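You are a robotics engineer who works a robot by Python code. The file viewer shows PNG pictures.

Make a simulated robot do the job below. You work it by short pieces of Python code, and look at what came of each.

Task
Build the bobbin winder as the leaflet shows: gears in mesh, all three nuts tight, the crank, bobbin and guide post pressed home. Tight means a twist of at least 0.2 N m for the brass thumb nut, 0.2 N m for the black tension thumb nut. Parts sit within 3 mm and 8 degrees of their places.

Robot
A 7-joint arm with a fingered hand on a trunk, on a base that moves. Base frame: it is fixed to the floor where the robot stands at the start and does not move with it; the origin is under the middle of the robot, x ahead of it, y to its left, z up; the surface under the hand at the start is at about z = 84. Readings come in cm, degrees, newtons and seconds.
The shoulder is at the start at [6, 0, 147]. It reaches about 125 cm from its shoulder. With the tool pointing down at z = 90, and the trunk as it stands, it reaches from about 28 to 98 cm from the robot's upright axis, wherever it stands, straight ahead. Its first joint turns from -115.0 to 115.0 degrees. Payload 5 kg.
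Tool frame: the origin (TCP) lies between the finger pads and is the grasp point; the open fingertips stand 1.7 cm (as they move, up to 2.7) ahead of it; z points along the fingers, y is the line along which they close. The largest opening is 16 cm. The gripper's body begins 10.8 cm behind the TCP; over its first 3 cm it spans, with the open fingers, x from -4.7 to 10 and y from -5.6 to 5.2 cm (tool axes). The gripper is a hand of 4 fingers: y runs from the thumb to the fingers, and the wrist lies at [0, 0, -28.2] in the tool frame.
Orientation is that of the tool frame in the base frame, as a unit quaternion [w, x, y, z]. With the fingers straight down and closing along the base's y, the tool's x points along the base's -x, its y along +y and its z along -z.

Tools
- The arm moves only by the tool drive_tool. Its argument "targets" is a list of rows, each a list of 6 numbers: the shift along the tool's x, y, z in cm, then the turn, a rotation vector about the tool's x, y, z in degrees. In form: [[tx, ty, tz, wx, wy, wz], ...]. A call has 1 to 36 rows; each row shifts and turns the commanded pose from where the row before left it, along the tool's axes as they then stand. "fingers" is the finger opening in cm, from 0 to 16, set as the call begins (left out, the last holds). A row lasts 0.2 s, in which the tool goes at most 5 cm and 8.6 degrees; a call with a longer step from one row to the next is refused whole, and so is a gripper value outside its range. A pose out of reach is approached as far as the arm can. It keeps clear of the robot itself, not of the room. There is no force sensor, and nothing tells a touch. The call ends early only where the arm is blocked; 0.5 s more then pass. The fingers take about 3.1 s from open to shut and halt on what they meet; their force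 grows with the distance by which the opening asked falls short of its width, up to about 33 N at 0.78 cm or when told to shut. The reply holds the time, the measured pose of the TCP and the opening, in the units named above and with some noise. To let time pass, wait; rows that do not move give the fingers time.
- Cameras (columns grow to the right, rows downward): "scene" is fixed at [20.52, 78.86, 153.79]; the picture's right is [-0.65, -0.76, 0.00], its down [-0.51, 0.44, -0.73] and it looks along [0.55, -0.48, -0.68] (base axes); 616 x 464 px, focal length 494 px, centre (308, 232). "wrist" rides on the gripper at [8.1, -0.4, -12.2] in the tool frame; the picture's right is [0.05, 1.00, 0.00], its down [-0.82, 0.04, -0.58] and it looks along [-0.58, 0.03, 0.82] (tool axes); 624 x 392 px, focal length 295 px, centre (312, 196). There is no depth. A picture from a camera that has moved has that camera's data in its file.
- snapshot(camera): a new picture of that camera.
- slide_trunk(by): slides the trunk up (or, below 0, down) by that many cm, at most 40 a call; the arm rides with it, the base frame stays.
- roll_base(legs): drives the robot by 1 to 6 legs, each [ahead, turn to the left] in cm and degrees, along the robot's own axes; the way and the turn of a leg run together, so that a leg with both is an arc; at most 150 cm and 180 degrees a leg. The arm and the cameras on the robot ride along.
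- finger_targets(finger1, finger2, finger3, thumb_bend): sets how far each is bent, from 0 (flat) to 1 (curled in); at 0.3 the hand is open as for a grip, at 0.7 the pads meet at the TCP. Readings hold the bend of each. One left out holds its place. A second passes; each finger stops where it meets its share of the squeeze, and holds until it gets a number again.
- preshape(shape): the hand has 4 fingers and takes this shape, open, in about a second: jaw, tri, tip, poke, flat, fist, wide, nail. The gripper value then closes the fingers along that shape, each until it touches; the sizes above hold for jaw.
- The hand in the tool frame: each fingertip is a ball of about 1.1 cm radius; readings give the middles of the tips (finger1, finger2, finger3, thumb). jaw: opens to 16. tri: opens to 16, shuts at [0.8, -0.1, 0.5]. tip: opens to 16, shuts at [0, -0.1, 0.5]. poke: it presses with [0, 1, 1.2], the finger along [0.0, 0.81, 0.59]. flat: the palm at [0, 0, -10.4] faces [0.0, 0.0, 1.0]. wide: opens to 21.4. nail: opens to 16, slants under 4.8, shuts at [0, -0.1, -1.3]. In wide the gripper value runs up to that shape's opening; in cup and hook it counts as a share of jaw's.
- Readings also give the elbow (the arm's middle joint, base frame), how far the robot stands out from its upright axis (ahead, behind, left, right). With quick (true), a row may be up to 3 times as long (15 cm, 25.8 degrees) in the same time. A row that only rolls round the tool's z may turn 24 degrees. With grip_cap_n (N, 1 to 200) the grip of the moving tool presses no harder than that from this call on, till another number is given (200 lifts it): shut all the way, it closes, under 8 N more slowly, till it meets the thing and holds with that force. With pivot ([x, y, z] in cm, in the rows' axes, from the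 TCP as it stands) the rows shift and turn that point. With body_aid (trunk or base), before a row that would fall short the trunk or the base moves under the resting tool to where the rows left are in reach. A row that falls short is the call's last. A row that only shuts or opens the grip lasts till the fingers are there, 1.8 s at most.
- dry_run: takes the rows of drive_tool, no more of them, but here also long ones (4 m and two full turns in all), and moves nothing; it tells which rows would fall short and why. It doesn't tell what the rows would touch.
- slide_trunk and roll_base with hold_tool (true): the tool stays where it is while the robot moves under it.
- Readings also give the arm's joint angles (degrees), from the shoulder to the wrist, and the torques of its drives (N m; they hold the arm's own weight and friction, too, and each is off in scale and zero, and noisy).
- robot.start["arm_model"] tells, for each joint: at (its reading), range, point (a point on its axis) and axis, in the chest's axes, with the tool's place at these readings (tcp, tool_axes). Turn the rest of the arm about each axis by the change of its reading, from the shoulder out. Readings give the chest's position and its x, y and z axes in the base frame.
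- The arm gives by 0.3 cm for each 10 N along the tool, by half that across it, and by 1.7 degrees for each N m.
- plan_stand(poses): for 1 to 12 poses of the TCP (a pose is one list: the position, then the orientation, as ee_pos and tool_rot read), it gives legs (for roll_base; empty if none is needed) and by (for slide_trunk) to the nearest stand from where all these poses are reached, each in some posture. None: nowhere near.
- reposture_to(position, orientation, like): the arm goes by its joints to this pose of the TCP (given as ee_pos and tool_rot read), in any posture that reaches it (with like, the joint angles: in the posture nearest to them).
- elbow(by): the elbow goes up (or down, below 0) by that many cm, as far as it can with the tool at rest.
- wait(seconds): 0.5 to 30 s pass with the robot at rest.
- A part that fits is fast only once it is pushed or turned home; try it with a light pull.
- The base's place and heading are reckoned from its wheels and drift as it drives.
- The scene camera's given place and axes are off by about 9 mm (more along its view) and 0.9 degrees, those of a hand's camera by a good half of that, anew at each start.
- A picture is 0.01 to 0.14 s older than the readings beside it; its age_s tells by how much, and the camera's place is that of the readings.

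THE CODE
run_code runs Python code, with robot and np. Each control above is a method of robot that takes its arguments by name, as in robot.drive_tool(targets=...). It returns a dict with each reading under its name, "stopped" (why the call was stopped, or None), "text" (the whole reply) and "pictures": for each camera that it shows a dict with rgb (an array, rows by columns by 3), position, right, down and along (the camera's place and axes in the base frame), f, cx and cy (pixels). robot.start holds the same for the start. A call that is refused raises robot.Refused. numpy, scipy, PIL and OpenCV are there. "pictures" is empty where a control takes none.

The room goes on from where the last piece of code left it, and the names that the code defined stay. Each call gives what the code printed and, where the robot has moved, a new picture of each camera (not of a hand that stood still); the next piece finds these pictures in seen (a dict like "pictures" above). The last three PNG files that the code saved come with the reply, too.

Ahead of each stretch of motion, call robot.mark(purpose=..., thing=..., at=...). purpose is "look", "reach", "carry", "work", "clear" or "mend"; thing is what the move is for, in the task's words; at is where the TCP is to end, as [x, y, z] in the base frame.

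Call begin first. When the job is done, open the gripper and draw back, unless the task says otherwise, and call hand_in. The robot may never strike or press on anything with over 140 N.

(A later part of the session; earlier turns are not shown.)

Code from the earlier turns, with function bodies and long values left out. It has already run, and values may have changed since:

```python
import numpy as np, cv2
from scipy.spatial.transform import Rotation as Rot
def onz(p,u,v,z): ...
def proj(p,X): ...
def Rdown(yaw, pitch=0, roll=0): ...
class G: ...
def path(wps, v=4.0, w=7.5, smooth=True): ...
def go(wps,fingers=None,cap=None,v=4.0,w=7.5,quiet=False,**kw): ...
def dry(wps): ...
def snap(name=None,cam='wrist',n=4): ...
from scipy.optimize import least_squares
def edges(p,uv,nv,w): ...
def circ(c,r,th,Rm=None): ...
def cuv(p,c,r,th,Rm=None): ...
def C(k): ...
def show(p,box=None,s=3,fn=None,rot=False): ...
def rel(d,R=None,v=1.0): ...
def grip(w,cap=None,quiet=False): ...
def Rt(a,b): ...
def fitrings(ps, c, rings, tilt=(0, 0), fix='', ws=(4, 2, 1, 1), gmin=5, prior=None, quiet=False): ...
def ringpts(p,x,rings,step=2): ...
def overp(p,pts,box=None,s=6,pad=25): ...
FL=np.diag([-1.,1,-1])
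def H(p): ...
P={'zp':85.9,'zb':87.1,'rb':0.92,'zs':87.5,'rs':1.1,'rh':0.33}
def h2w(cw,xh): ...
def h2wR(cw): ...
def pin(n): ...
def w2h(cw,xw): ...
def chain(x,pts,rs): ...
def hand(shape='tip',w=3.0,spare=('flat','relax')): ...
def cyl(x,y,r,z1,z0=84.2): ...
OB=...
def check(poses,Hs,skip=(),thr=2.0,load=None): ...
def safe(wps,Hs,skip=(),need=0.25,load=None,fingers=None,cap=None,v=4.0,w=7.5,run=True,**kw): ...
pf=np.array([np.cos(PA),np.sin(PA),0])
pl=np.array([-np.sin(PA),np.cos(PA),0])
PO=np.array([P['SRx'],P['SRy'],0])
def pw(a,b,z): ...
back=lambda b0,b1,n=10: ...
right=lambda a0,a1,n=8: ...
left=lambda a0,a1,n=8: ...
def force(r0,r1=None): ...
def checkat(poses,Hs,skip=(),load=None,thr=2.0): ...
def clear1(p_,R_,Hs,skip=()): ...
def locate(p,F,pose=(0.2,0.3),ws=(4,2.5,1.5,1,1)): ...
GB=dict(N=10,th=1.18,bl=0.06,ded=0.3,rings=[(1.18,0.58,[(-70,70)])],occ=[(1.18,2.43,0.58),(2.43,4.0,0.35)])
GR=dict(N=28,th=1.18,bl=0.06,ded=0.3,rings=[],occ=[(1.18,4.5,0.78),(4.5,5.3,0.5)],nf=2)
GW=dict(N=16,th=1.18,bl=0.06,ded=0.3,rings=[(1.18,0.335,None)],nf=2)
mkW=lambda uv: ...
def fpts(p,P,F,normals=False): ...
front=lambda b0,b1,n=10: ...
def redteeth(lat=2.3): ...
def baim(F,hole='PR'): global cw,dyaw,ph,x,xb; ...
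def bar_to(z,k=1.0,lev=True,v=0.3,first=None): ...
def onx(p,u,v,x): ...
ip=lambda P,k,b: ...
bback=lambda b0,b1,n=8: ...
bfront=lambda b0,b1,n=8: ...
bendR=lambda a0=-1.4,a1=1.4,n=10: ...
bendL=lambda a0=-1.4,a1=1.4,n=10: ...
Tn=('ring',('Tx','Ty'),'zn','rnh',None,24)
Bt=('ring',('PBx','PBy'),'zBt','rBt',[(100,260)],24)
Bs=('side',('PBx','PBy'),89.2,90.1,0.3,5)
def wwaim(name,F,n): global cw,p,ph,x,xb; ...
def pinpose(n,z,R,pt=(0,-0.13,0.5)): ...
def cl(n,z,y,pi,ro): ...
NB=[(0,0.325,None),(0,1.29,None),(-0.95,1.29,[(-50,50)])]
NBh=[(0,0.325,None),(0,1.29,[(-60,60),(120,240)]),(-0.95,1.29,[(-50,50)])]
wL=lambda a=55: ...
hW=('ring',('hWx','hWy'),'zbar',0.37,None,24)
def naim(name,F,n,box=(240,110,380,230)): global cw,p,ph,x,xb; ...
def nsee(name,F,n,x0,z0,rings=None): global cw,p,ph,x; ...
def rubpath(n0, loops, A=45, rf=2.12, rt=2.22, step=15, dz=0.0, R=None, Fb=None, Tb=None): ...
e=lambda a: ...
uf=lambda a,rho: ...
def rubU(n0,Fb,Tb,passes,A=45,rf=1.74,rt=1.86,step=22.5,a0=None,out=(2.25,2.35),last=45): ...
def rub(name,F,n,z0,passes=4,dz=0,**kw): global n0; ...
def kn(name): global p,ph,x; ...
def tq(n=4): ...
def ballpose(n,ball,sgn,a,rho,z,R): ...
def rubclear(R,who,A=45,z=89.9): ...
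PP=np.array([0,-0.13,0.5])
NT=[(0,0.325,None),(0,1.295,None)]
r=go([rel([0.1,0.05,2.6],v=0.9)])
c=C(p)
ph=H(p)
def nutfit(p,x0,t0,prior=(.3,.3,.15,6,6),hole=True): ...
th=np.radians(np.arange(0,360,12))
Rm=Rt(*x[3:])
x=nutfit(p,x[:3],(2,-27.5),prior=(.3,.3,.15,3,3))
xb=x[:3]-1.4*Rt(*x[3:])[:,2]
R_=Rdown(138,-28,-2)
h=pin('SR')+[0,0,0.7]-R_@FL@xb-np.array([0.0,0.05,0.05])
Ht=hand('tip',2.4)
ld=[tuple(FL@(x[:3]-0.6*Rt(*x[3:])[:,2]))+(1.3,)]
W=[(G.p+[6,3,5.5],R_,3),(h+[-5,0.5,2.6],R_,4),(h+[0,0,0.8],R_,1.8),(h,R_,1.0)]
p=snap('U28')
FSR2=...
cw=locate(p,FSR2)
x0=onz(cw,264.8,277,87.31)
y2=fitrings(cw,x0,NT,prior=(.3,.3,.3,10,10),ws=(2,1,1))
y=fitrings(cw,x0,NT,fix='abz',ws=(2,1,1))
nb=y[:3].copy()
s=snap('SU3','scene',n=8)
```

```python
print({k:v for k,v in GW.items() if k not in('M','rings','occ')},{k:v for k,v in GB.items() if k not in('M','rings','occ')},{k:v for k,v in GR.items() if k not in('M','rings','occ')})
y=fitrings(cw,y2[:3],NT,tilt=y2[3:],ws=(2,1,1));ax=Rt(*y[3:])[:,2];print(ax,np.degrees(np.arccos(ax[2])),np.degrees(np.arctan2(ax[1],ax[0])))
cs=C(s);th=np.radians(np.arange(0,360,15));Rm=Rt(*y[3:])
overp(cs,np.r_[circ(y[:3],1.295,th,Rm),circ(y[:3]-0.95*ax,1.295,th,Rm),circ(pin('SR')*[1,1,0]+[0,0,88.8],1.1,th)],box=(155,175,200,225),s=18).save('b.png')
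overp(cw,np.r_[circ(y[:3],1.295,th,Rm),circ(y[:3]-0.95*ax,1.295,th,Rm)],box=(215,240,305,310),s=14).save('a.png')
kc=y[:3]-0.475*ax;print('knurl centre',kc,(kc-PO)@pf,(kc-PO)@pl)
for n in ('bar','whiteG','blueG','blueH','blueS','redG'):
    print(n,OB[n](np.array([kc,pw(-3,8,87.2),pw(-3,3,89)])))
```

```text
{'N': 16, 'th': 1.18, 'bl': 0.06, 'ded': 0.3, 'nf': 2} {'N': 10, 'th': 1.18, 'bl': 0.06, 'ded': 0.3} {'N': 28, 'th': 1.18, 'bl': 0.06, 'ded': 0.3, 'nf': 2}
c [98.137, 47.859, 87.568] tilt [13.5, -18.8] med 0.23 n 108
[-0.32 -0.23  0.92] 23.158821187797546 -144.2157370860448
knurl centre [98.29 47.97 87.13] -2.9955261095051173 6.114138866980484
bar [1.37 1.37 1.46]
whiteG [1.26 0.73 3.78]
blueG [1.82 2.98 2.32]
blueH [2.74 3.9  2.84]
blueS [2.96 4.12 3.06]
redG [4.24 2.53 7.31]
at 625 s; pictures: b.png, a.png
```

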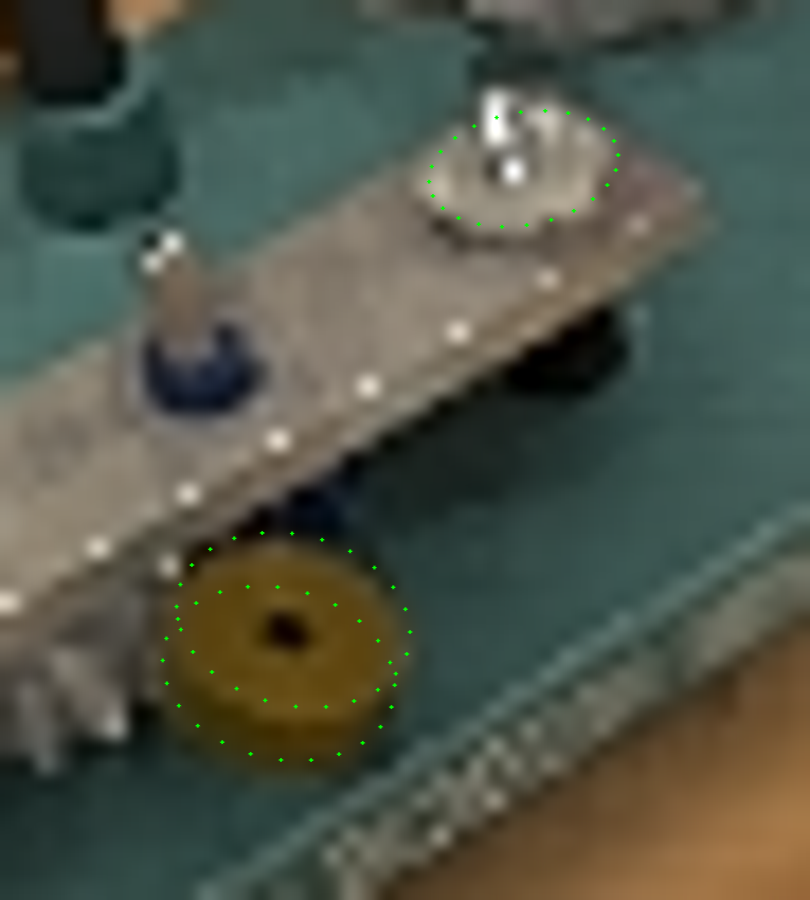

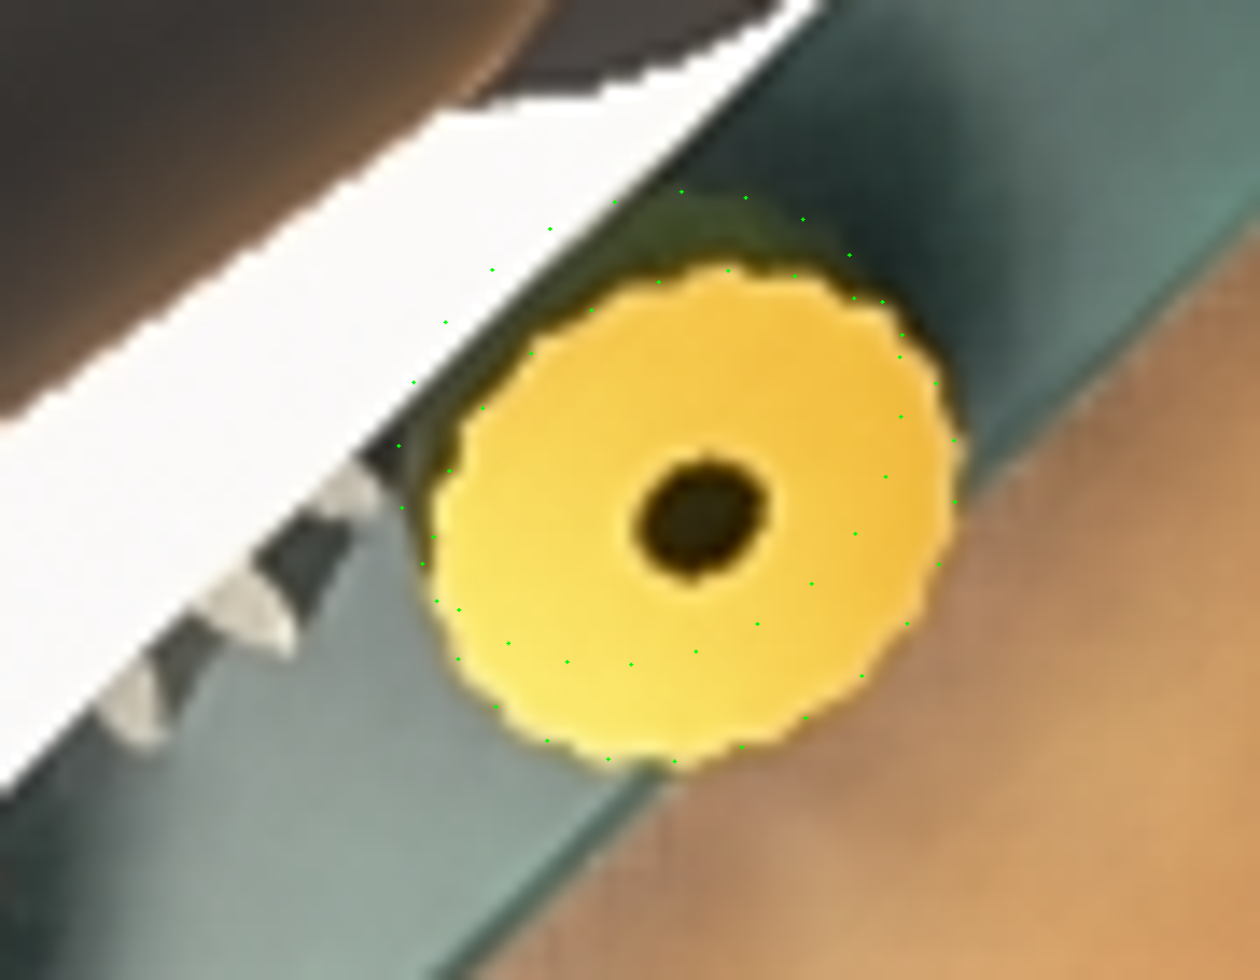

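```python
def hand2(w,spare=('flat',)):
    Hs=hand('tip',w,spare);I=lambda a,b,c:float(np.interp(w,[-2,2.6,4.2,16],[a+(a-b)*4.6/1.6,a,b,c]))
    f=[(3.8,-11.5),(I(5.5,6,7),-5.4),(I(4.1,4.7,8.6),-1.5),(w/2+0.97,0.58)];t=[(-3.5,-12),(I(-6.2,-6.5,-7),-5.4),(I(-3.9,-4.4,-8.6),-1.8),(-w/2-1.22,0.4)]
    Hs['pinch']=np.array(chain(0,f,[1.6,1.5,1.2,1.02])+chain(0,t,[2.2,1.8,1.4,1.12]));return Hs
H2o=hand2(3.1);H2c=hand2(2.3,('flat',))
res=[]
for yw in list(range(6,40,3))+list(range(186,220,3)):
    for pi in range(0,51,5):
        pi_=pi if yw<90 else -pi
        for ro in (-5,0,5):
            R=Rdown(yw,pi_,ro)
            for off in (-0.15,0,0.15):
                q=kc+[0,0,0.03]-R@PP;c1=clear1(q+R[:,1]*off,R,H2o,(('plate','pinch'),));c2=clear1(q,R,H2c,(('plate','pinch'),))
                res.append((min(c1[0],c2[0]),yw,pi_,ro,off,c1[1],c2[1],np.degrees(np.arcsin(ax@R[:,1]))))
for rng_ in ((0,90),(90,300)):
    for t in sorted([t for t in res if rng_[0]<t[1]<rng_[1]],reverse=True)[:14]:print('%.2f yaw %d pitch %d roll %d off %.2f %s %s  side tilt %.1f'%t)
```

```text
-0.03 yaw 18 pitch 50 roll -5 off 0.15 bar/pinch whiteG/pinch  side tilt -11.3
-0.03 yaw 18 pitch 45 roll -5 off 0.15 bar/pinch whiteG/pinch  side tilt -11.5
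-0.03 yaw 18 pitch 50 roll -5 off 0.00 bar/pinch whiteG/pinch  side tilt -11.3
-0.04 yaw 12 pitch 20 roll 5 off 0.15 bar/pinch whiteG/pinch  side tilt -4.1
-0.04 yaw 12 pitch 15 roll 5 off 0.15 bar/pinch nutL/spare  side tilt -4.2
-0.04 yaw 12 pitch 15 roll 5 off 0.00 bar/pinch nutL/spare  side tilt -4.2
-0.04 yaw 12 pitch 25 roll 5 off 0.15 bar/pinch bar/pinch  side tilt -4.1
-0.05 yaw 15 pitch 50 roll 0 off 0.15 bar/pinch bar/pinch  side tilt -8.0
-0.05 yaw 15 pitch 25 roll -5 off 0.15 bar/pinch whiteG/pinch  side tilt -13.0
-0.05 yaw 15 pitch 25 roll -5 off 0.00 bar/pinch whiteG/pinch  side tilt -13.0
-0.05 yaw 15 pitch 25 roll -5 off -0.15 bar/pinch whiteG/pinch  side tilt -13.0
-0.05 yaw 18 pitch 40 roll -5 off 0.15 bar/pinch bar/pinch  side tilt -11.7
-0.05 yaw 18 pitch 45 roll -5 off 0.00 bar/pinch whiteG/pinch  side tilt -11.5
-0.05 yaw 18 pitch 50 roll -5 off -0.15 bar/pinch whiteG/pinch  side tilt -11.3
-0.05 yaw 195 pitch -15 roll 0 off -0.15 bar/pinch whiteG/pinch  side tilt 8.0
-0.05 yaw 195 pitch -10 roll 5 off 0.00 bar/pinch whiteG/pinch  side tilt 12.9
-0.05 yaw 195 pitch -10 roll 5 off -0.15 bar/pinch whiteG/pinch  side tilt 12.9
-0.05 yaw 195 pitch -10 roll 5 off 0.15 bar/pinch whiteG/pinch  side tilt 12.9
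-0.07 yaw 195 pitch -15 roll 5 off 0.00 tension/spare tension/spare  side tilt 13.0
-0.07 yaw 195 pitch -15 roll 5 off -0.15 tension/spare tension/spare  side tilt 13.0
-0.07 yaw 195 pitch -15 roll 0 off 0.00 bar/pinch whiteG/pinch  side tilt 8.0
-0.09 yaw 195 pitch -15 roll 0 off 0.15 bar/pinch whiteG/pinch  side tilt 8.0
-0.10 yaw 198 pitch -25 roll 5 off -0.15 bar/pinch tension/spare  side tilt 11.9
-0.10 yaw 195 pitch -10 roll 0 off -0.15 bar/pinch bar/pinch  side tilt 8.0
-0.10 yaw 195 pitch -15 roll -5 off -0.15 bar/pinch bar/pinch  side tilt 3.1
-0.10 yaw 195 pitch -15 roll 5 off 0.15 tension/spare tension/spare  side tilt 13.0
-0.11 yaw 198 pitch -20 roll 5 off -0.15 bar/pinch bar/pinch  side tilt 11.9
-0.12 yaw 198 pitch -15 roll 5 off -0.15 bar/pinch bar/pinch  side tilt 11.9
at 625 s; pictures: none, as the robot has not moved
```

```python
OB['nutF']=cyl(kc[0],kc[1],1.35,88.0)
def partcl(q,R,Hs,skip):
    return {pt:(round(clear1(q,R,{pt:Hs[pt]},skip)[0],2),clear1(q,R,{pt:Hs[pt]},skip)[1].split('/')[0]) for pt in Hs}
for yw,pi,ro in ((12,22,5),(13,26,4),(14,26,2),(15,26,0),(14,30,3),(15,35,0)):
    R=Rdown(yw,pi,ro);q=kc+[0,0,0.03]-R@PP-0.1*pf
    ah=R.T@ax
    Rl=[Rot.from_rotvec(np.cross(Rdown(ys,pi-22,0)@ah,[0,0,1])).as_matrix()@Rdown(ys,pi-22,0) for ys in (84,87,90,-35,35)]
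    print((yw,pi,ro),partcl(q,R,H2o,('nutF','plate')),'relaxed',clear1(q,R,{'s':hand('tip',2.3,('relax',))['spare']}))
    print('    at SR',[('%.1f %s'%clear1(pinpose('SR',90.2,R2),R2,hand('tip',2.4),('SR',('bar','pinch'),('wwR','pinch'),('spR','pinch'),'nutF'))) for R2 in Rl])
```

```text
(12, 22, 5) {'pinch': (np.float64(0.04), 'bar'), 'spare': (np.float64(0.56), 'nutL'), 'body': (np.float64(8.82), 'blueS'), 'cam': (9, '')} relaxed (np.float64(-0.4561710769854167), 'bar/s')
    at SR ['1.1 post2/pinch', '0.8 post2/pinch', '0.5 post2/pinch', '-0.7 eyelet/body', '-0.0 cone/pinch']
(13, 26, 4) {'pinch': (np.float64(0.01), 'bar'), 'spare': (np.float64(0.87), 'nutL'), 'body': (9, ''), 'cam': (9, '')} relaxed (np.float64(-0.3983505508546282), 'bar/s')
    at SR ['0.9 cone/pinch', '1.2 cone/pinch', '0.9 post2/pinch', '-0.1 eyelet/body', '0.2 bar/spare']
(14, 26, 2) {'pinch': (np.float64(0.0), 'bar'), 'spare': (np.float64(0.78), 'nutL'), 'body': (9, ''), 'cam': (9, '')} relaxed (np.float64(-0.6524041750218584), 'bar/s')
    at SR ['1.0 cone/pinch', '1.2 cone/pinch', '1.0 post2/pinch', '-0.2 eyelet/body', '-0.1 bar/spare']
(15, 26, 0) {'pinch': (np.float64(-0.0), 'bar'), 'spare': (np.float64(0.78), 'nutL'), 'body': (np.float64(8.99), 'redS'), 'cam': (9, '')} relaxed (np.float64(-0.7910080374271968), 'bar/s')
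    at SR ['1.1 cone/pinch', '1.3 post2/pinch', '1.1 post2/pinch', '-0.4 eyelet/body', '-0.4 bar/spare']
(14, 30, 3) {'pinch': (np.float64(-0.02), 'bar'), 'spare': (np.float64(1.2), 'nutL'), 'body': (9, ''), 'cam': (np.float64(8.75), 'table')} relaxed (np.float64(-0.27427389655888457), 'bar/s')
    at SR ['0.6 cone/pinch', '0.8 cone/pinch', '1.1 cone/pinch', '0.7 eyelet/body', '0.3 bar/spare']
(15, 35, 0) {'pinch': (np.float64(0.01), 'bar'), 'spare': (np.float64(1.3), 'nutL'), 'body': (9, ''), 'cam': (np.float64(7.57), 'table')} relaxed (np.float64(-0.3891822621397323), 'bar/s')
    at SR ['0.3 cone/pinch', '0.5 cone/pinch', '0.7 cone/pinch', '1.0 whiteG/spare', '0.1 bar/spare']
at 625 s; pictures: none, as the robot has not moved
```

```python
R_=Rdown(13,26,4);qg=kc+[0,0,0.03]-R_@PP-0.1*pf;h=qg-2.6*R_[:,2]-0.2*pf
W=[(G.p+[-5,0.5,2.5],Rdown(135,-25),2.5),(np.array([91,44,96.0]),Rdown(75,0),3),(h-2.5*R_[:,2]-1.5*pf,R_,3),(h,R_,1.2)]
dry(W)
robot.mark(purpose='mend',thing='brass thumb nut',at=qg.round(1).tolist())
safe(W,hand('tip',3.2,('flat',)),fingers=3.2,need=0.4)
p=snap('U29');show(p,(150,60,470,330),5,'a.png');print(G.last['joint angles'],G.last['elbow'],G.last['fingertips'])
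```

```text
every row is in reach
fingertips at the last pose, as now bent (base frame): [[90.4, 58.7, 90.6], [96.8, 48.5, 89.4], [95.7, 59.9, 93.2], [97.2, 46.5, 89.4]]
clear: nutF/pinch 1.1@24, bar/pinch 1.3@24, SR/pinch 1.7@0 of 25
t 630.2 tcp [96.64 47.62 90.  ] dev [-0.05  0.07  0.05] rot [-0.19  0.25 -0.38] ee-dev [0.03 0.09 0.04] grip 3.15 
[23.7, 69.8, 3.0, 104.1, -4.0, -19.6, -87.4] [76.64, 38.92, 160.65] [[2.95, 12.53, -1.53], [0.0, 2.61, 0.59], [-2.97, 12.45, -1.48], [-0.03, -2.9, 0.42]]
at 630 s; pictures: scene, wrist, a.png
```

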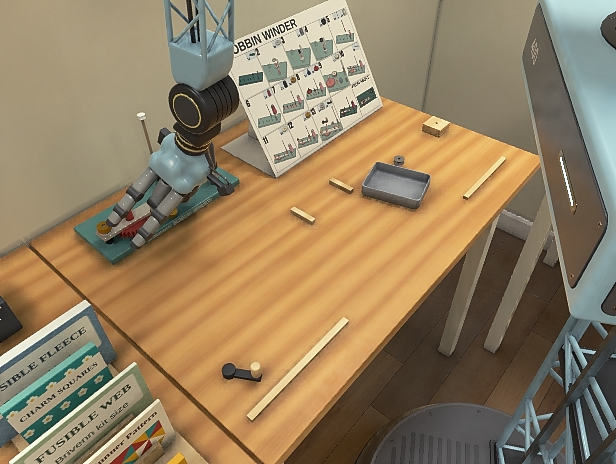

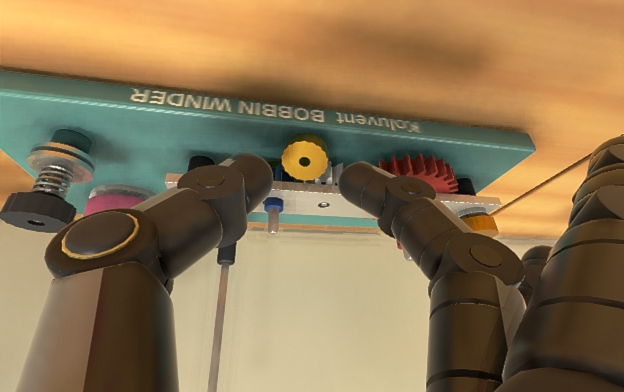

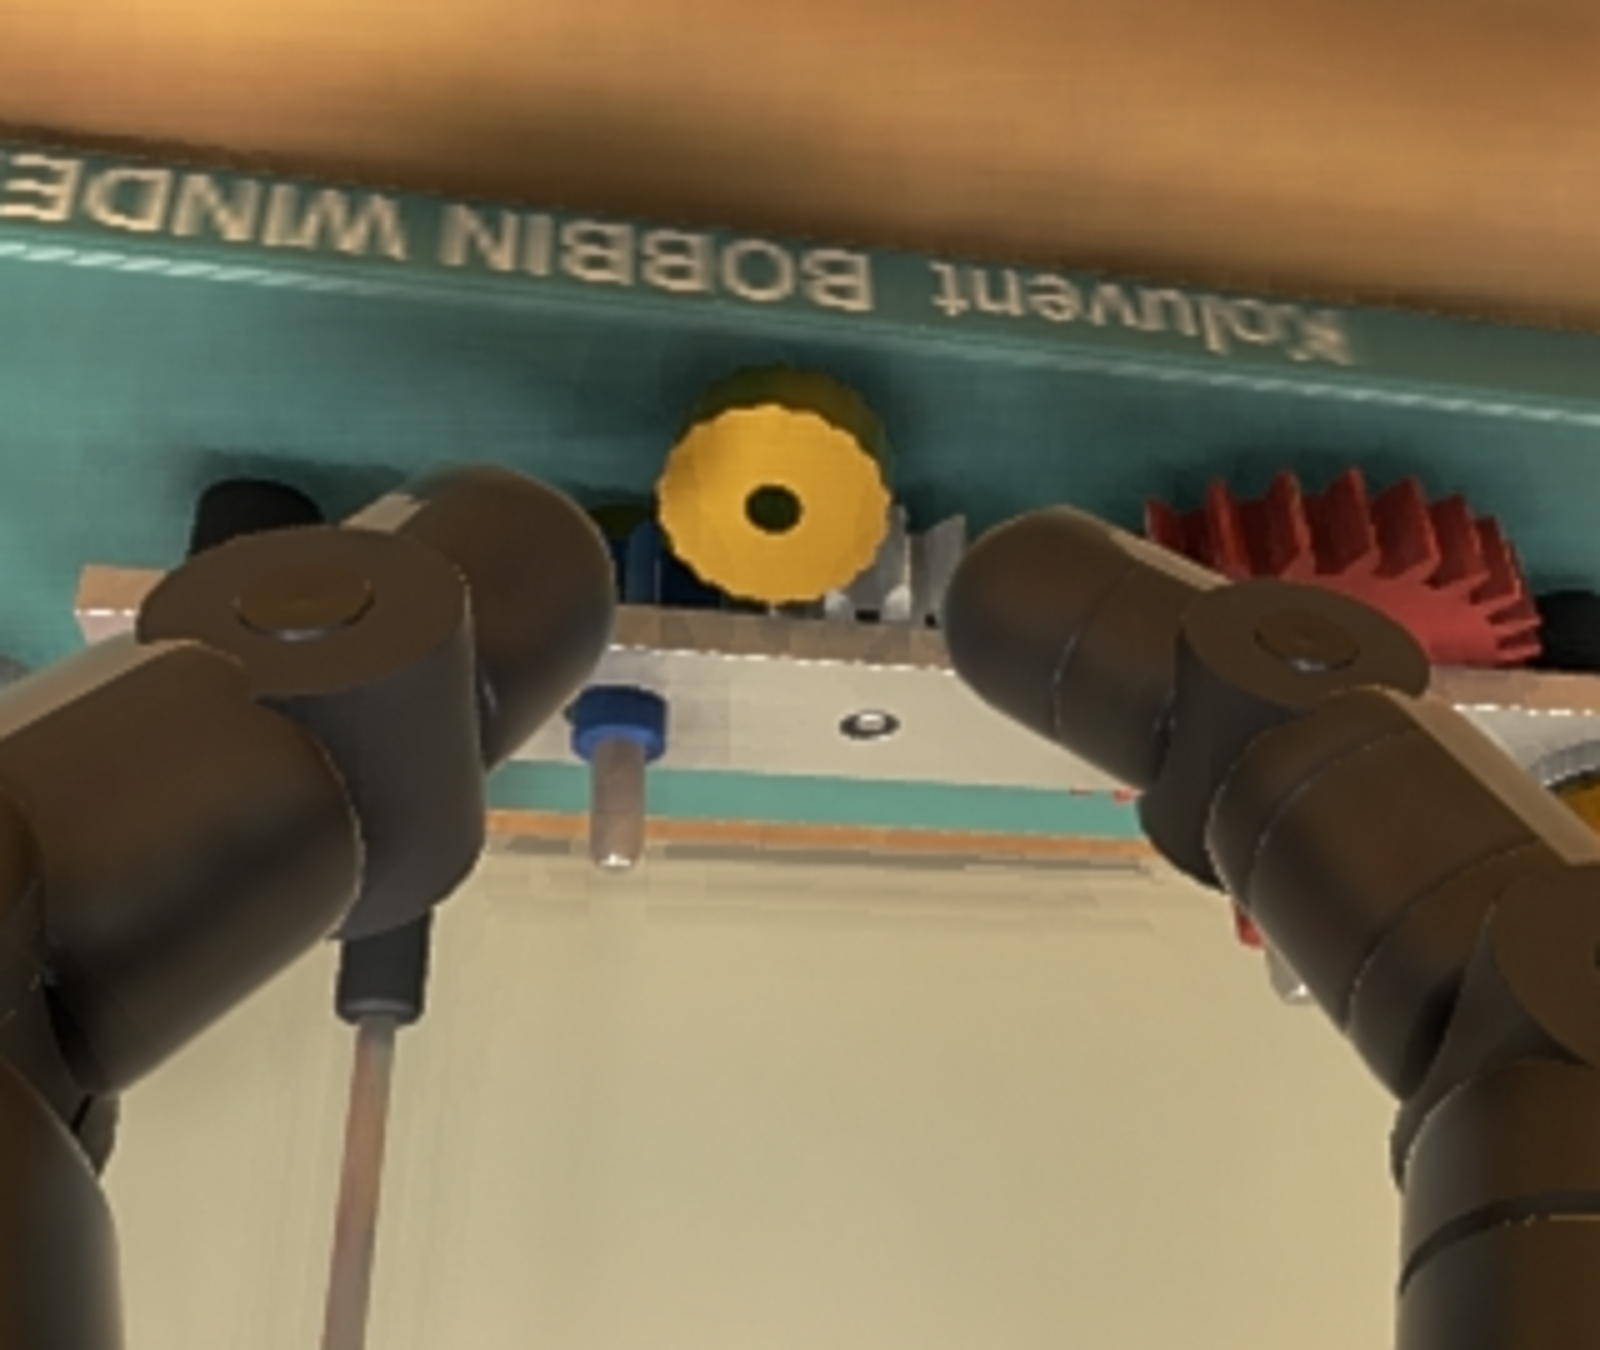

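```python
cw28=cw
F29=[('ring',('Tx','Ty'),'zn','rnh',None,24),hW,Bt,Bs,bfront(4.8,8,6),bback(3.5,11,10),back(3,14,8),left(-4,0,5),('line',lambda P:pw(-1.67,-1.2,P['zbar']),lambda P:pw(-1.67,-0.9,P['zbar']),2)]
cw=locate(p,F29);ph=H(p)
y=fitrings([cw,cw28],y[:3],NT,tilt=y[3:],ws=(3,2,1,1));ax=Rt(*y[3:])[:,2];kc=y[:3]-0.475*ax
print('kc',kc,'hand',w2h(cw,kc),'top in hand',w2h(cw,y[:3]),'axis in hand',h2wR(cw).T@ax,'pdev',h2w(cw,[0,0,0])-G.p)
x=fitrings(ph,w2h(cw,y[:3]),NB,tilt=(4,4),ws=(3,2,1,1))
overp(cw,np.r_[fpts(cw,P,F29),ringpts(cw,y,NT)],box=(0,90,560,270),s=3.4).save('a.png')
```

```text
view [-0.016, -0.136, -0.135, -0.16, -0.266, 0.353] sd [0.02, 0.08, 0.03, 0.09, 0.1, 0.2]
c [98.09, 47.911, 87.363] tilt [14.4, -19.3] med 0.26 n 216
kc [98.25 48.03 86.93] hand [ 0.21 -0.1  -3.42] top in hand [ 0.24 -0.15 -2.94] axis in hand [ 0.06 -0.1   0.99] pdev [-0.05 -0.01 -0.04]
c [0.105, -0.166, -2.706] tilt [4.3, 4.1] med 0.22 n 129
at 630 s; pictures: a.png
```

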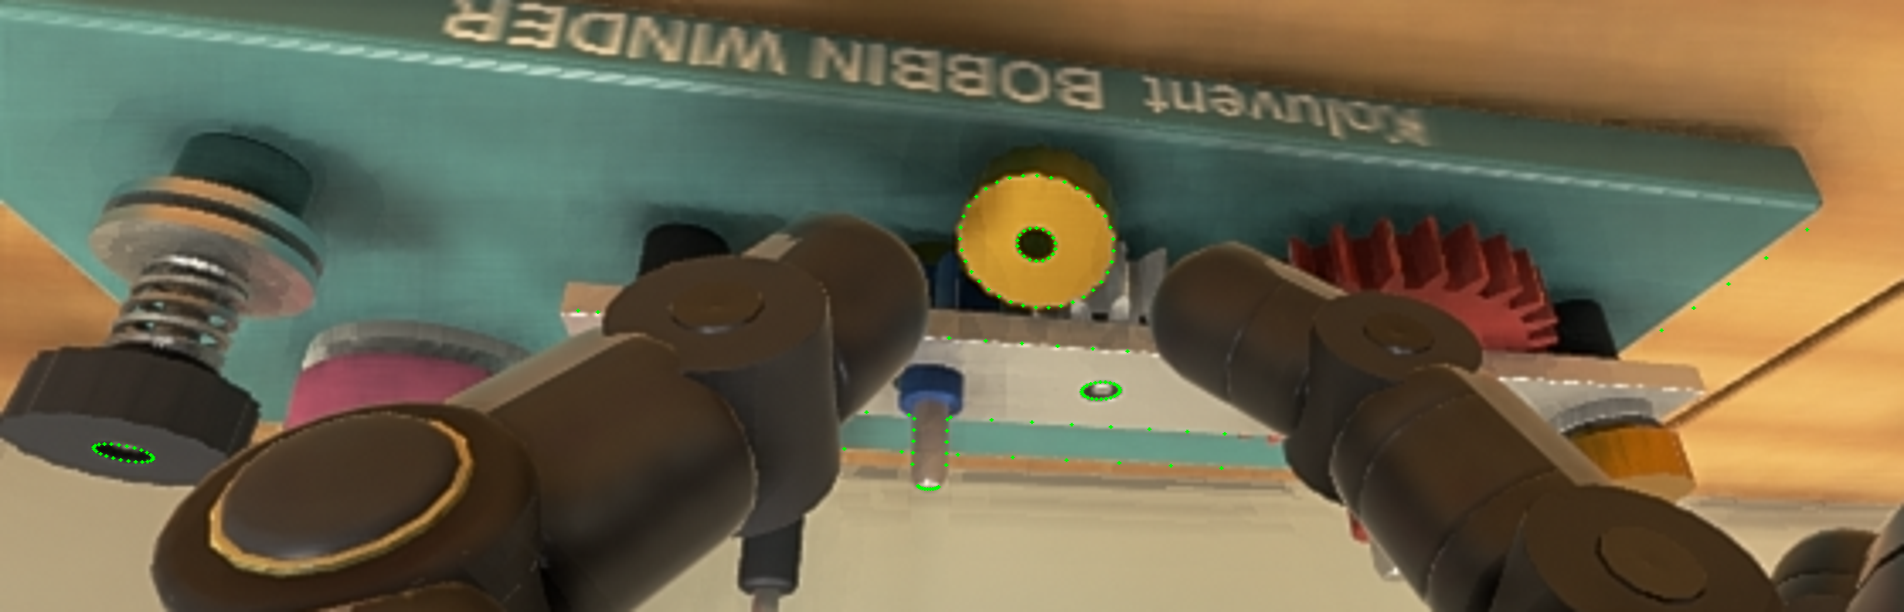

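```python
r0=G.last;d=G.R@FL@np.array([0.06,0.03,-2.6])
go([(G.p+d*0.6-0.12*pf,G.R,0.8),(G.p+d-0.0*pf,G.R,0.28)]);print(force(r0),G.last['fingertips'])
p=snap('U30');ph=H(p);x=fitrings(ph,[0.1,-0.19,-0.2],NBh,tilt=x[3:],ws=(4,2,1,1),prior=(.3,.3,.3,6,6))
overp(ph,ringpts(ph,x,NBh,1),box=(240,130,370,240),s=10).save('a.png')
```

```text
t 632.3 tcp [97.81 47.95 87.96] dev [ 0.01 -0.07  0.31] rot [-0.61 -0.02 -0.44] ee-dev [0.   0.01 0.22] grip 3.2 
[  3.5   2.  -10.2] [[2.95, 12.53, -1.53], [0.0, 2.61, 0.59], [-2.97, 12.45, -1.48], [-0.03, -2.68, 0.37]]
c [1.075, -0.037, -2.202] tilt [-2.7, -26.7] med 0.67 n 112
at 632 s; pictures: scene, wrist, a.png
```

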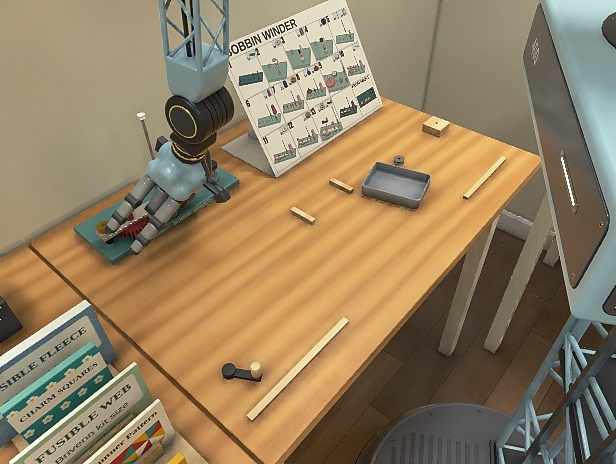

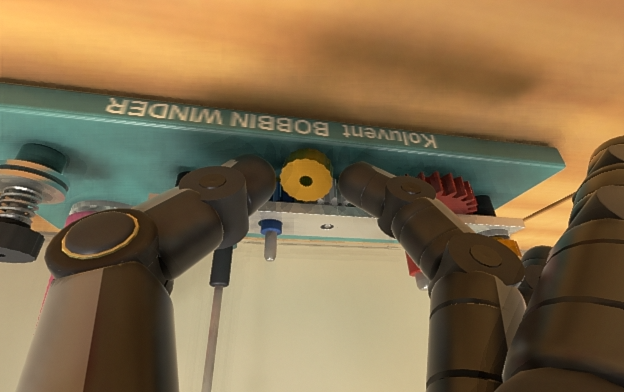

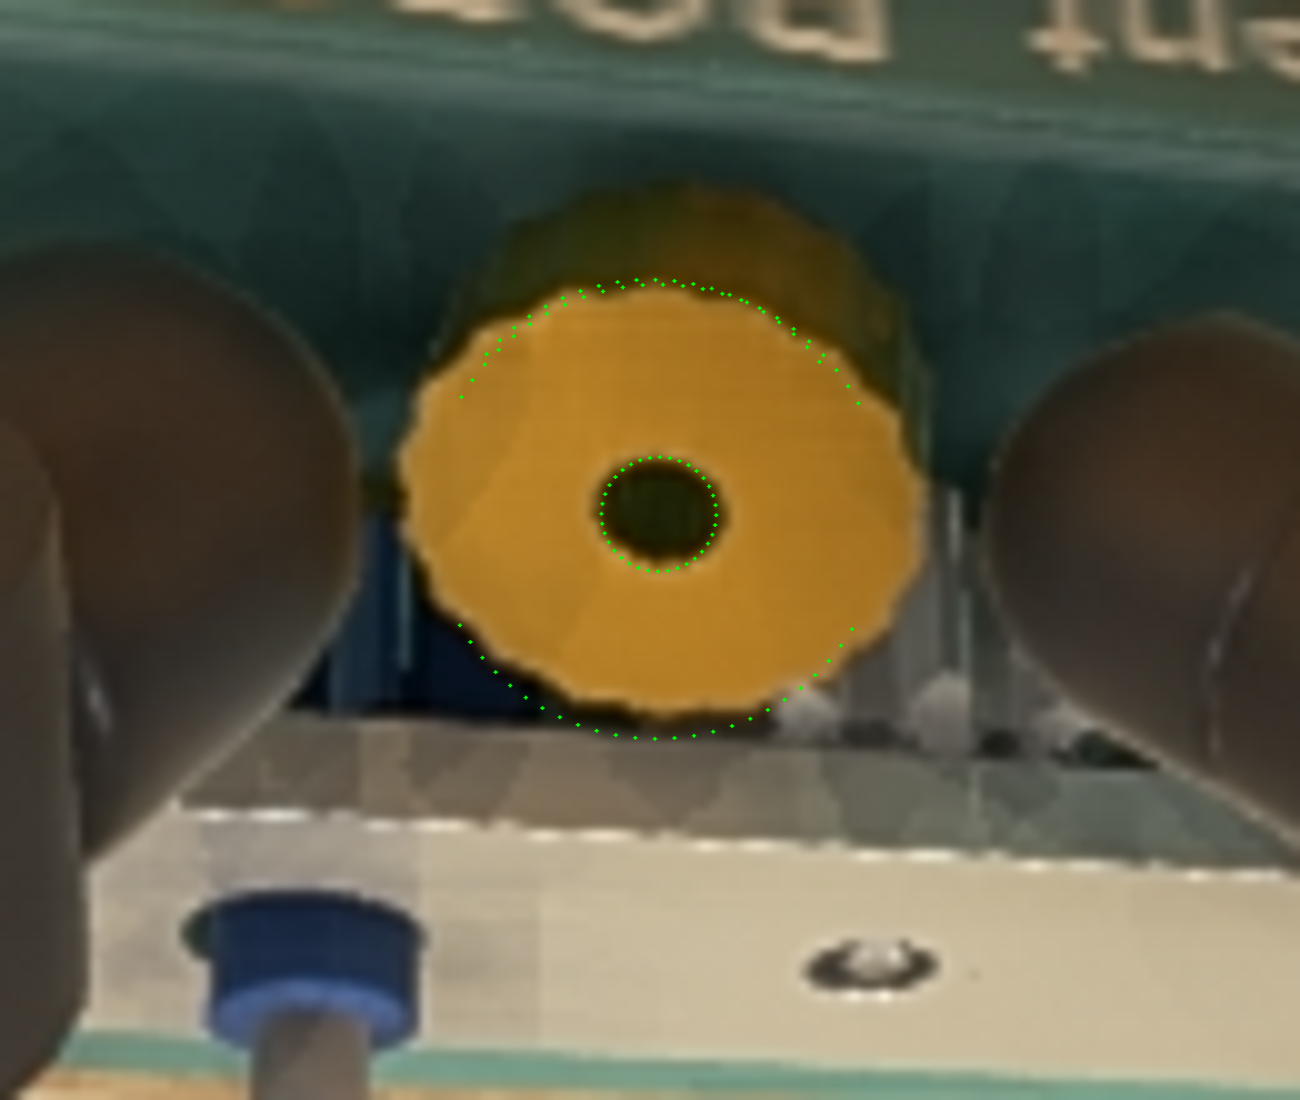

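```python
x0=onz(ph,306,181,-0.35);x=fitrings(ph,x0,NB,tilt=(5,4),ws=(2,1.5,1,1),prior=(.3,.3,.3,6,6))
overp(ph,ringpts(ph,x,NB,1),box=(240,130,370,240),s=10).save('a.png')
cw=locate(p,F29);print('TCP',h2w(cw,[0,0,0]),'nut top via plate',w2h(cw,y[:3]),'thumb',h2w(cw,FL@np.array(G.last['fingertips'][3])),'finger',h2w(cw,FL@np.array(G.last['fingertips'][1])))
for k in ('U2','U3','U9','U26','U27'):print(k,proj(H(k),np.array([0,-0.13,-0.5])))
```

```text
c [-0.112, -0.057, -0.377] tilt [5.1, 4.4] med 0.20 n 134
view [-0.148, -0.089, -0.131, 0.417, -0.199, -0.247] sd [0.06, 0.06, 0.03, 0.06, 0.11, 0.22]
TCP [97.7  47.86 87.89] nut top via plate [ 0.12 -0.08 -0.64] thumb [98.53 45.33 87.42] finger [97.31 50.48 87.52]
U2 [304.53 181.7 ]
U3 [304.53 181.7 ]
U9 [304.53 181.7 ]
U26 [304.53 181.7 ]
U27 [304.53 181.7 ]
at 632 s; pictures: a.png
```

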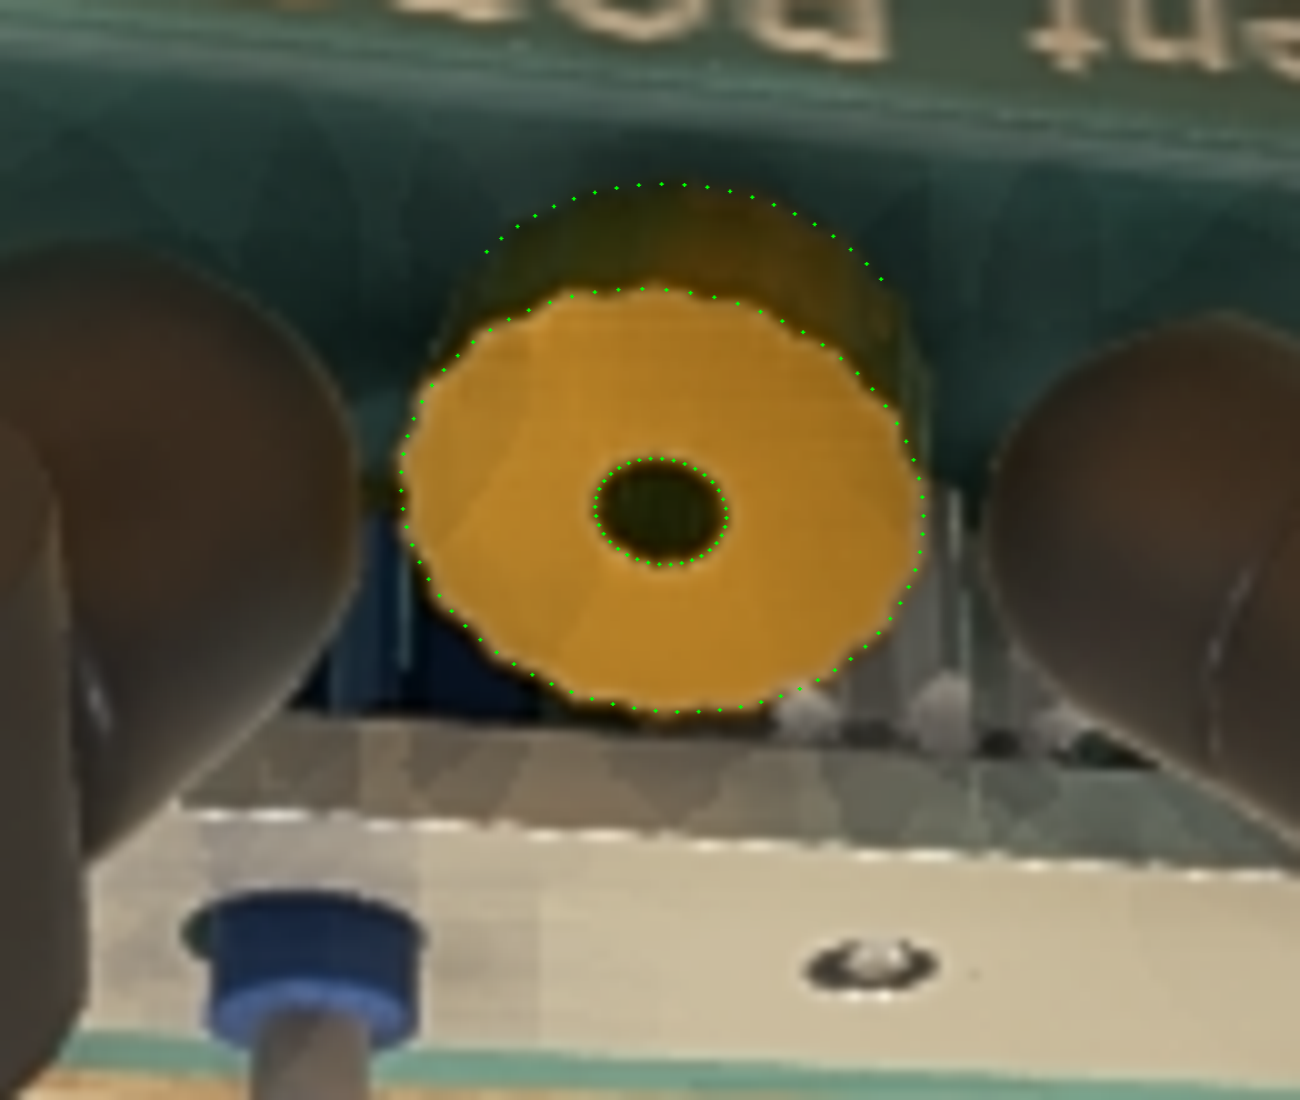

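```python
Rn=Rdown(13,26,1.5);tb=np.array([0,-2.68,0.4]);pn=G.p+G.R@tb-Rn@tb+[0,0,0.17]
go([(pn,Rn,0.1)],w=1.3,quiet=True);print(force(r0))
r=grip(0,7)
p=snap('U31');ph=H(p);x=fitrings(ph,x[:3]+[0,-0.08,0.1],NBh,tilt=(7,4),ws=(2,1.5,1,1),prior=(.3,.3,.3,6,6))
overp(ph,ringpts(ph,x,NBh,1),box=(240,130,370,240),s=10).save('a.png')
```

```text
[ 2.9 -2.4 -6.5]
t 634.2 tcp [97.91 48.02 87.87] dev [ 0.07 -0.03  0.16] rot [-0.25 -0.21 -0.22] ee-dev [ 0.2  -0.06  0.16] grip 1.95 
tips [-0.05, 1.99, 0.66] [0.03, -2.33, 0.4]
c [-0.274, -0.168, 0.07] tilt [3.9, 7.0] med 0.53 n 94
at 634 s; pictures: scene, wrist, a.png
```

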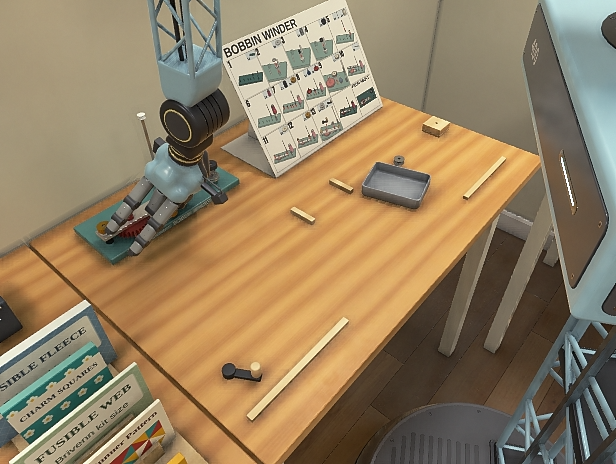

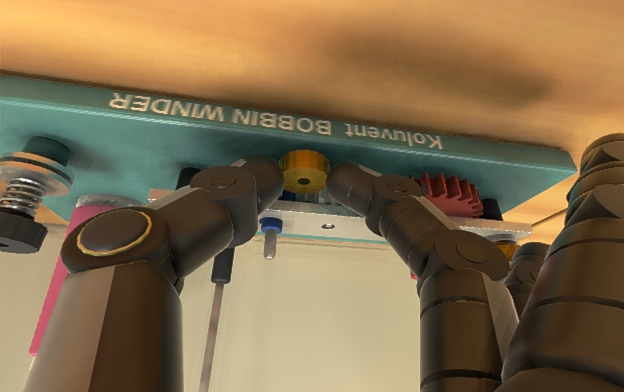

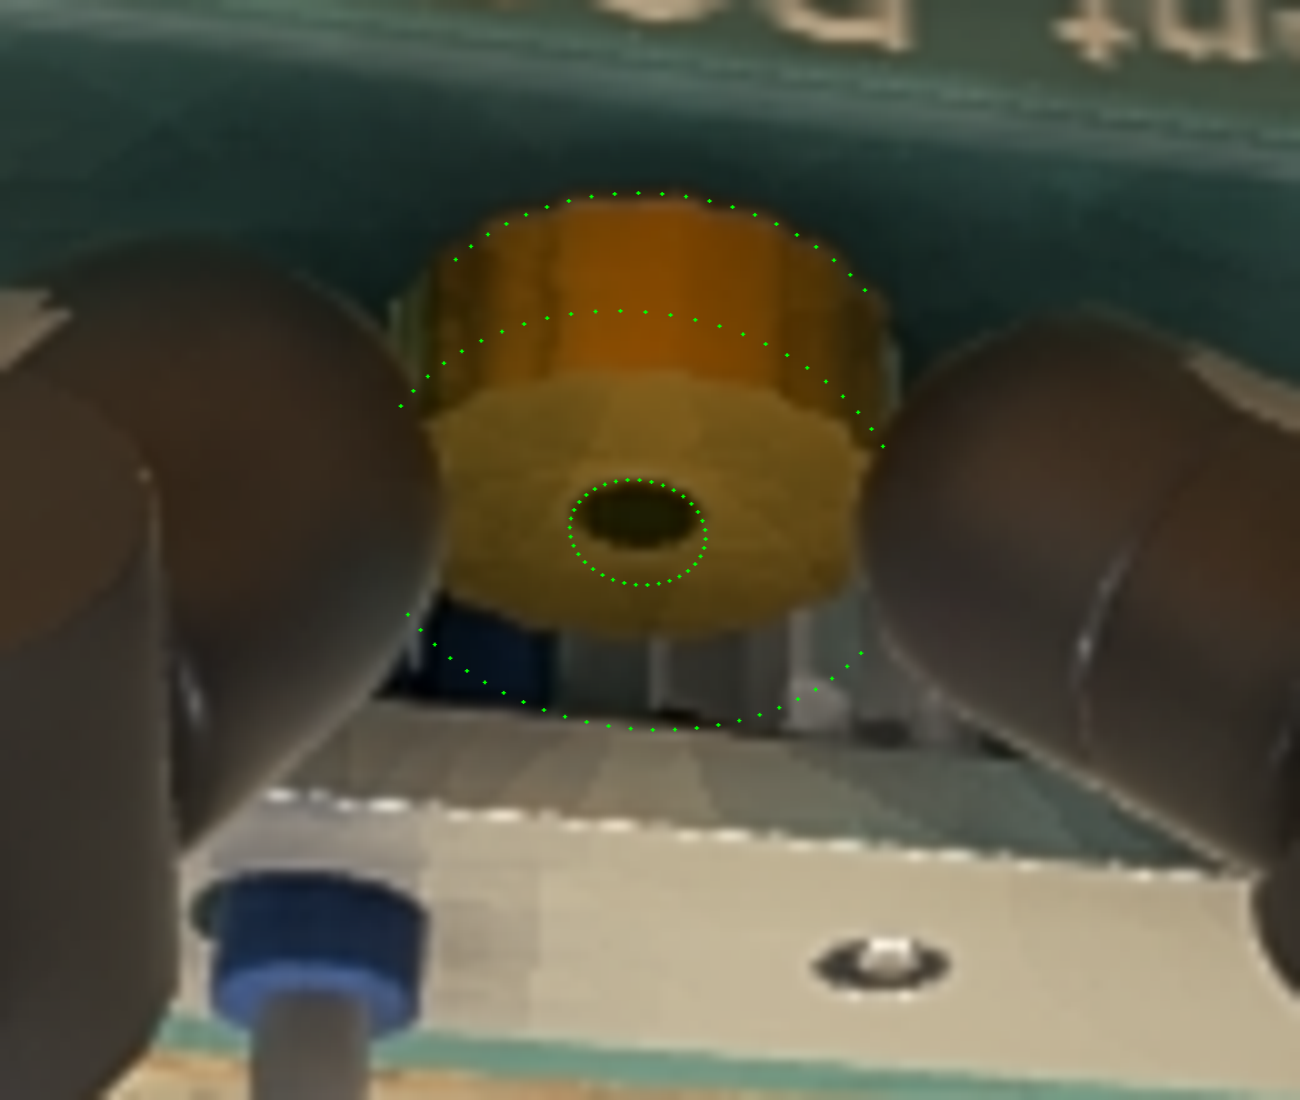

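```python
x=fitrings(ph,onz(ph,304,181.5,-0.55),NBh,tilt=(1,26),ws=(2,1.5,1,1),prior=(.3,.3,.3,6,6))
cw=locate(p,F29);nb=h2w(cw,x[:3]);nb=cw['position']+(nb-cw['position'])*(87.31-cw['position'][2])/(nb[2]-cw['position'][2]);print('nut',h2w(cw,x[:3]),nb,(nb-PO)@pf,(nb-PO)@pl,'axis',h2wR(cw)@Rt(*x[3:])[:,2],'in hand',w2h(cw,nb))
overp(ph,ringpts(ph,x,NBh,1),box=(240,130,370,240),s=8).save('a.png')
OB.pop('nutF',None);H2r=hand2(2.3,('relax',))
for a_,b_ in (((nb-PO)@pf,(nb-PO)@pl),(-3.4,4.5),(-3.4,3),(-3.4,1.5),(-3.4,0),(-3.3,-1.5),(-3.2,-3.3)):
    out=[]
    for yw in range(6,100,3):
        for pi in (0,5,10):
            R=Rdown(yw,pi,0);q=pw(a_,b_,87.17)-R@PP;c1=clear1(q,R,H2o,(('plate','pinch'),));c2=clear1(q,R,H2r,(('plate','pinch'),));out.append((round(min(c1[0],c2[0]+0.3),2),yw,pi,c1[1],c2[1]))
    print(round(a_,2),round(b_,2),[max([o for o in out if o[2]==pi]) for pi in(0,5,10)])
```

```text
c [-0.072, -0.171, -0.402] tilt [-1.4, 26.7] med 0.17 n 109
view [-0.029, -0.153, 0.081, 0.152, 0.307, -0.02] sd [0.04, 0.06, 0.03, 0.05, 0.13, 0.21]
nut [97.99 47.75 87.5 ] [98.3  47.83 87.31] -3.0002648164968506 5.97289995672101 axis [0.01 0.01 1.  ] in hand [ 0.13 -0.17 -0.71]
-3.0 5.97 [(np.float64(-0.91), 21, 0, 'bar/pinch', 'redG/spare'), (np.float64(-0.81), 24, 5, 'bar/pinch', 'redG/spare'), (np.float64(-0.7), 24, 10, 'bar/pinch', 'redG/spare')]
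-3.4 4.5 [(np.float64(-0.72), 27, 0, 'bar/pinch', 'redG/spare'), (np.float64(-0.6), 27, 5, 'bar/pinch', 'redG/spare'), (np.float64(-0.49), 27, 10, 'bar/pinch', 'redG/spare')]
-3.4 3 [(np.float64(-0.72), 27, 0, 'bar/pinch', 'redG/spare'), (np.float64(-0.6), 27, 5, 'bar/pinch', 'redG/spare'), (np.float64(-0.49), 27, 10, 'bar/pinch', 'redG/spare')]
-3.4 1.5 [(np.float64(-0.62), 27, 0, 'bar/pinch', 'bar/pinch'), (np.float64(-0.5), 27, 5, 'bar/pinch', 'bar/pinch'), (np.float64(-0.38), 27, 10, 'bar/pinch', 'bar/pinch')]
-3.4 0 [(np.float64(-0.36), 42, 0, 'bar/pinch', 'bar/pinch'), (np.float64(-0.46), 45, 5, 'bar/pinch', 'bar/pinch'), (np.float64(-0.55), 48, 10, 'bar/pinch', 'bar/pinch')]
-3.3 -1.5 [(np.float64(0.37), 63, 0, 'tension/pinch', 'bar/pinch'), (np.float64(0.3), 66, 5, 'tension/pinch', 'bar/pinch'), (np.float64(0.19), 69, 10, 'bar/pinch', 'bar/pinch')]
-3.2 -3.3 [(np.float64(0.43), 99, 0, 'bar/pinch', 'bar/pinch'), (np.float64(0.12), 99, 5, 'cone/pinch', 'cone/pinch'), (np.float64(-0.22), 99, 10, 'cone/pinch', 'cone/pinch')]
at 634 s; pictures: a.png
```

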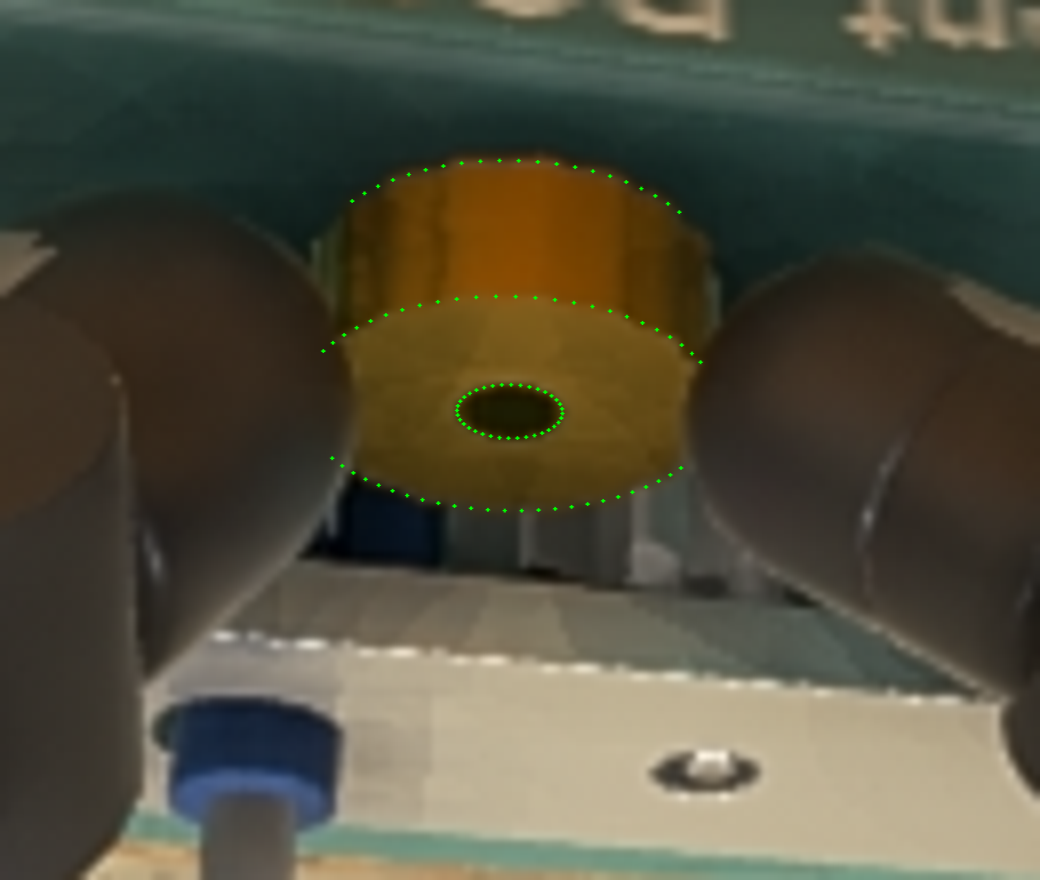

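```python
p0=G.p.copy();out=-5.2*pf
W=[(p0+[0,0,0.12]-0.5*pf,G.R,0.4),(p0+[0,0,0.12]+0.7*out,G.R,1.5),(p0+out+[0,0,-1.2],G.R,1.0),(p0+out+[0,0,-1.72],G.R,0.35)]
robot.mark(purpose='mend',thing='brass thumb nut',at=W[-1][0].round(1).tolist())
check(path(W),hand2(2.3,('flat',)))
r=go(W);print(r['fingertips'],force(r0))
p=snap('U32');ph=H(p);x=fitrings(ph,x[:3],NBh,tilt=x[3:],ws=(4,2,1,1),prior=(.3,.3,.3,6,6));c=C(p);print(h2w(c,x[:3]),h2wR(c)@Rt(*x[3:])[:,2])
overp(ph,ringpts(ph,x,NBh,1),box=(240,130,370,240),s=8).save('a.png')
```

```text
clear: whiteG/pinch 0.2@0, table/pinch 0.3@8, bar/pinch 0.3@0, plate/pinch 0.3@0, blueG/pinch 0.5@0, nutL/spare 0.7@0, table/spare 1.0@8, redG/pinch 1.1@0, bwB/pinch 1.2@0, blueH/pinch 1.4@0, bar/spare 1.5@0, wwL/spare 1.6@0, blueS/pinch 1.6@0, PB/pinch 1.7@0, bwW/pinch 1.7@0, SL/spare 1.9@0, wwR/pinch 2.0@0 of 9
t 636.3 tcp [92.69 47.37 86.08] dev [ 0.01 -0.11  0.09] rot [-0.18  0.02 -0.12] ee-dev [ 0.15 -0.01  0.19] grip 1.89 
[[2.94, 10.78, -0.34], [-0.04, 2.0, 0.63], [-3.0, 10.96, -0.36], [0.03, -2.33, 0.4]] [ 0.4 -1.  -1.3]
c [-0.035, -0.142, -0.47] tilt [-2.0, 26.3] med 0.13 n 111
[92.89 47.28 85.64] [0.   0.01 1.  ]
at 636 s; pictures: scene, wrist, a.png
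```

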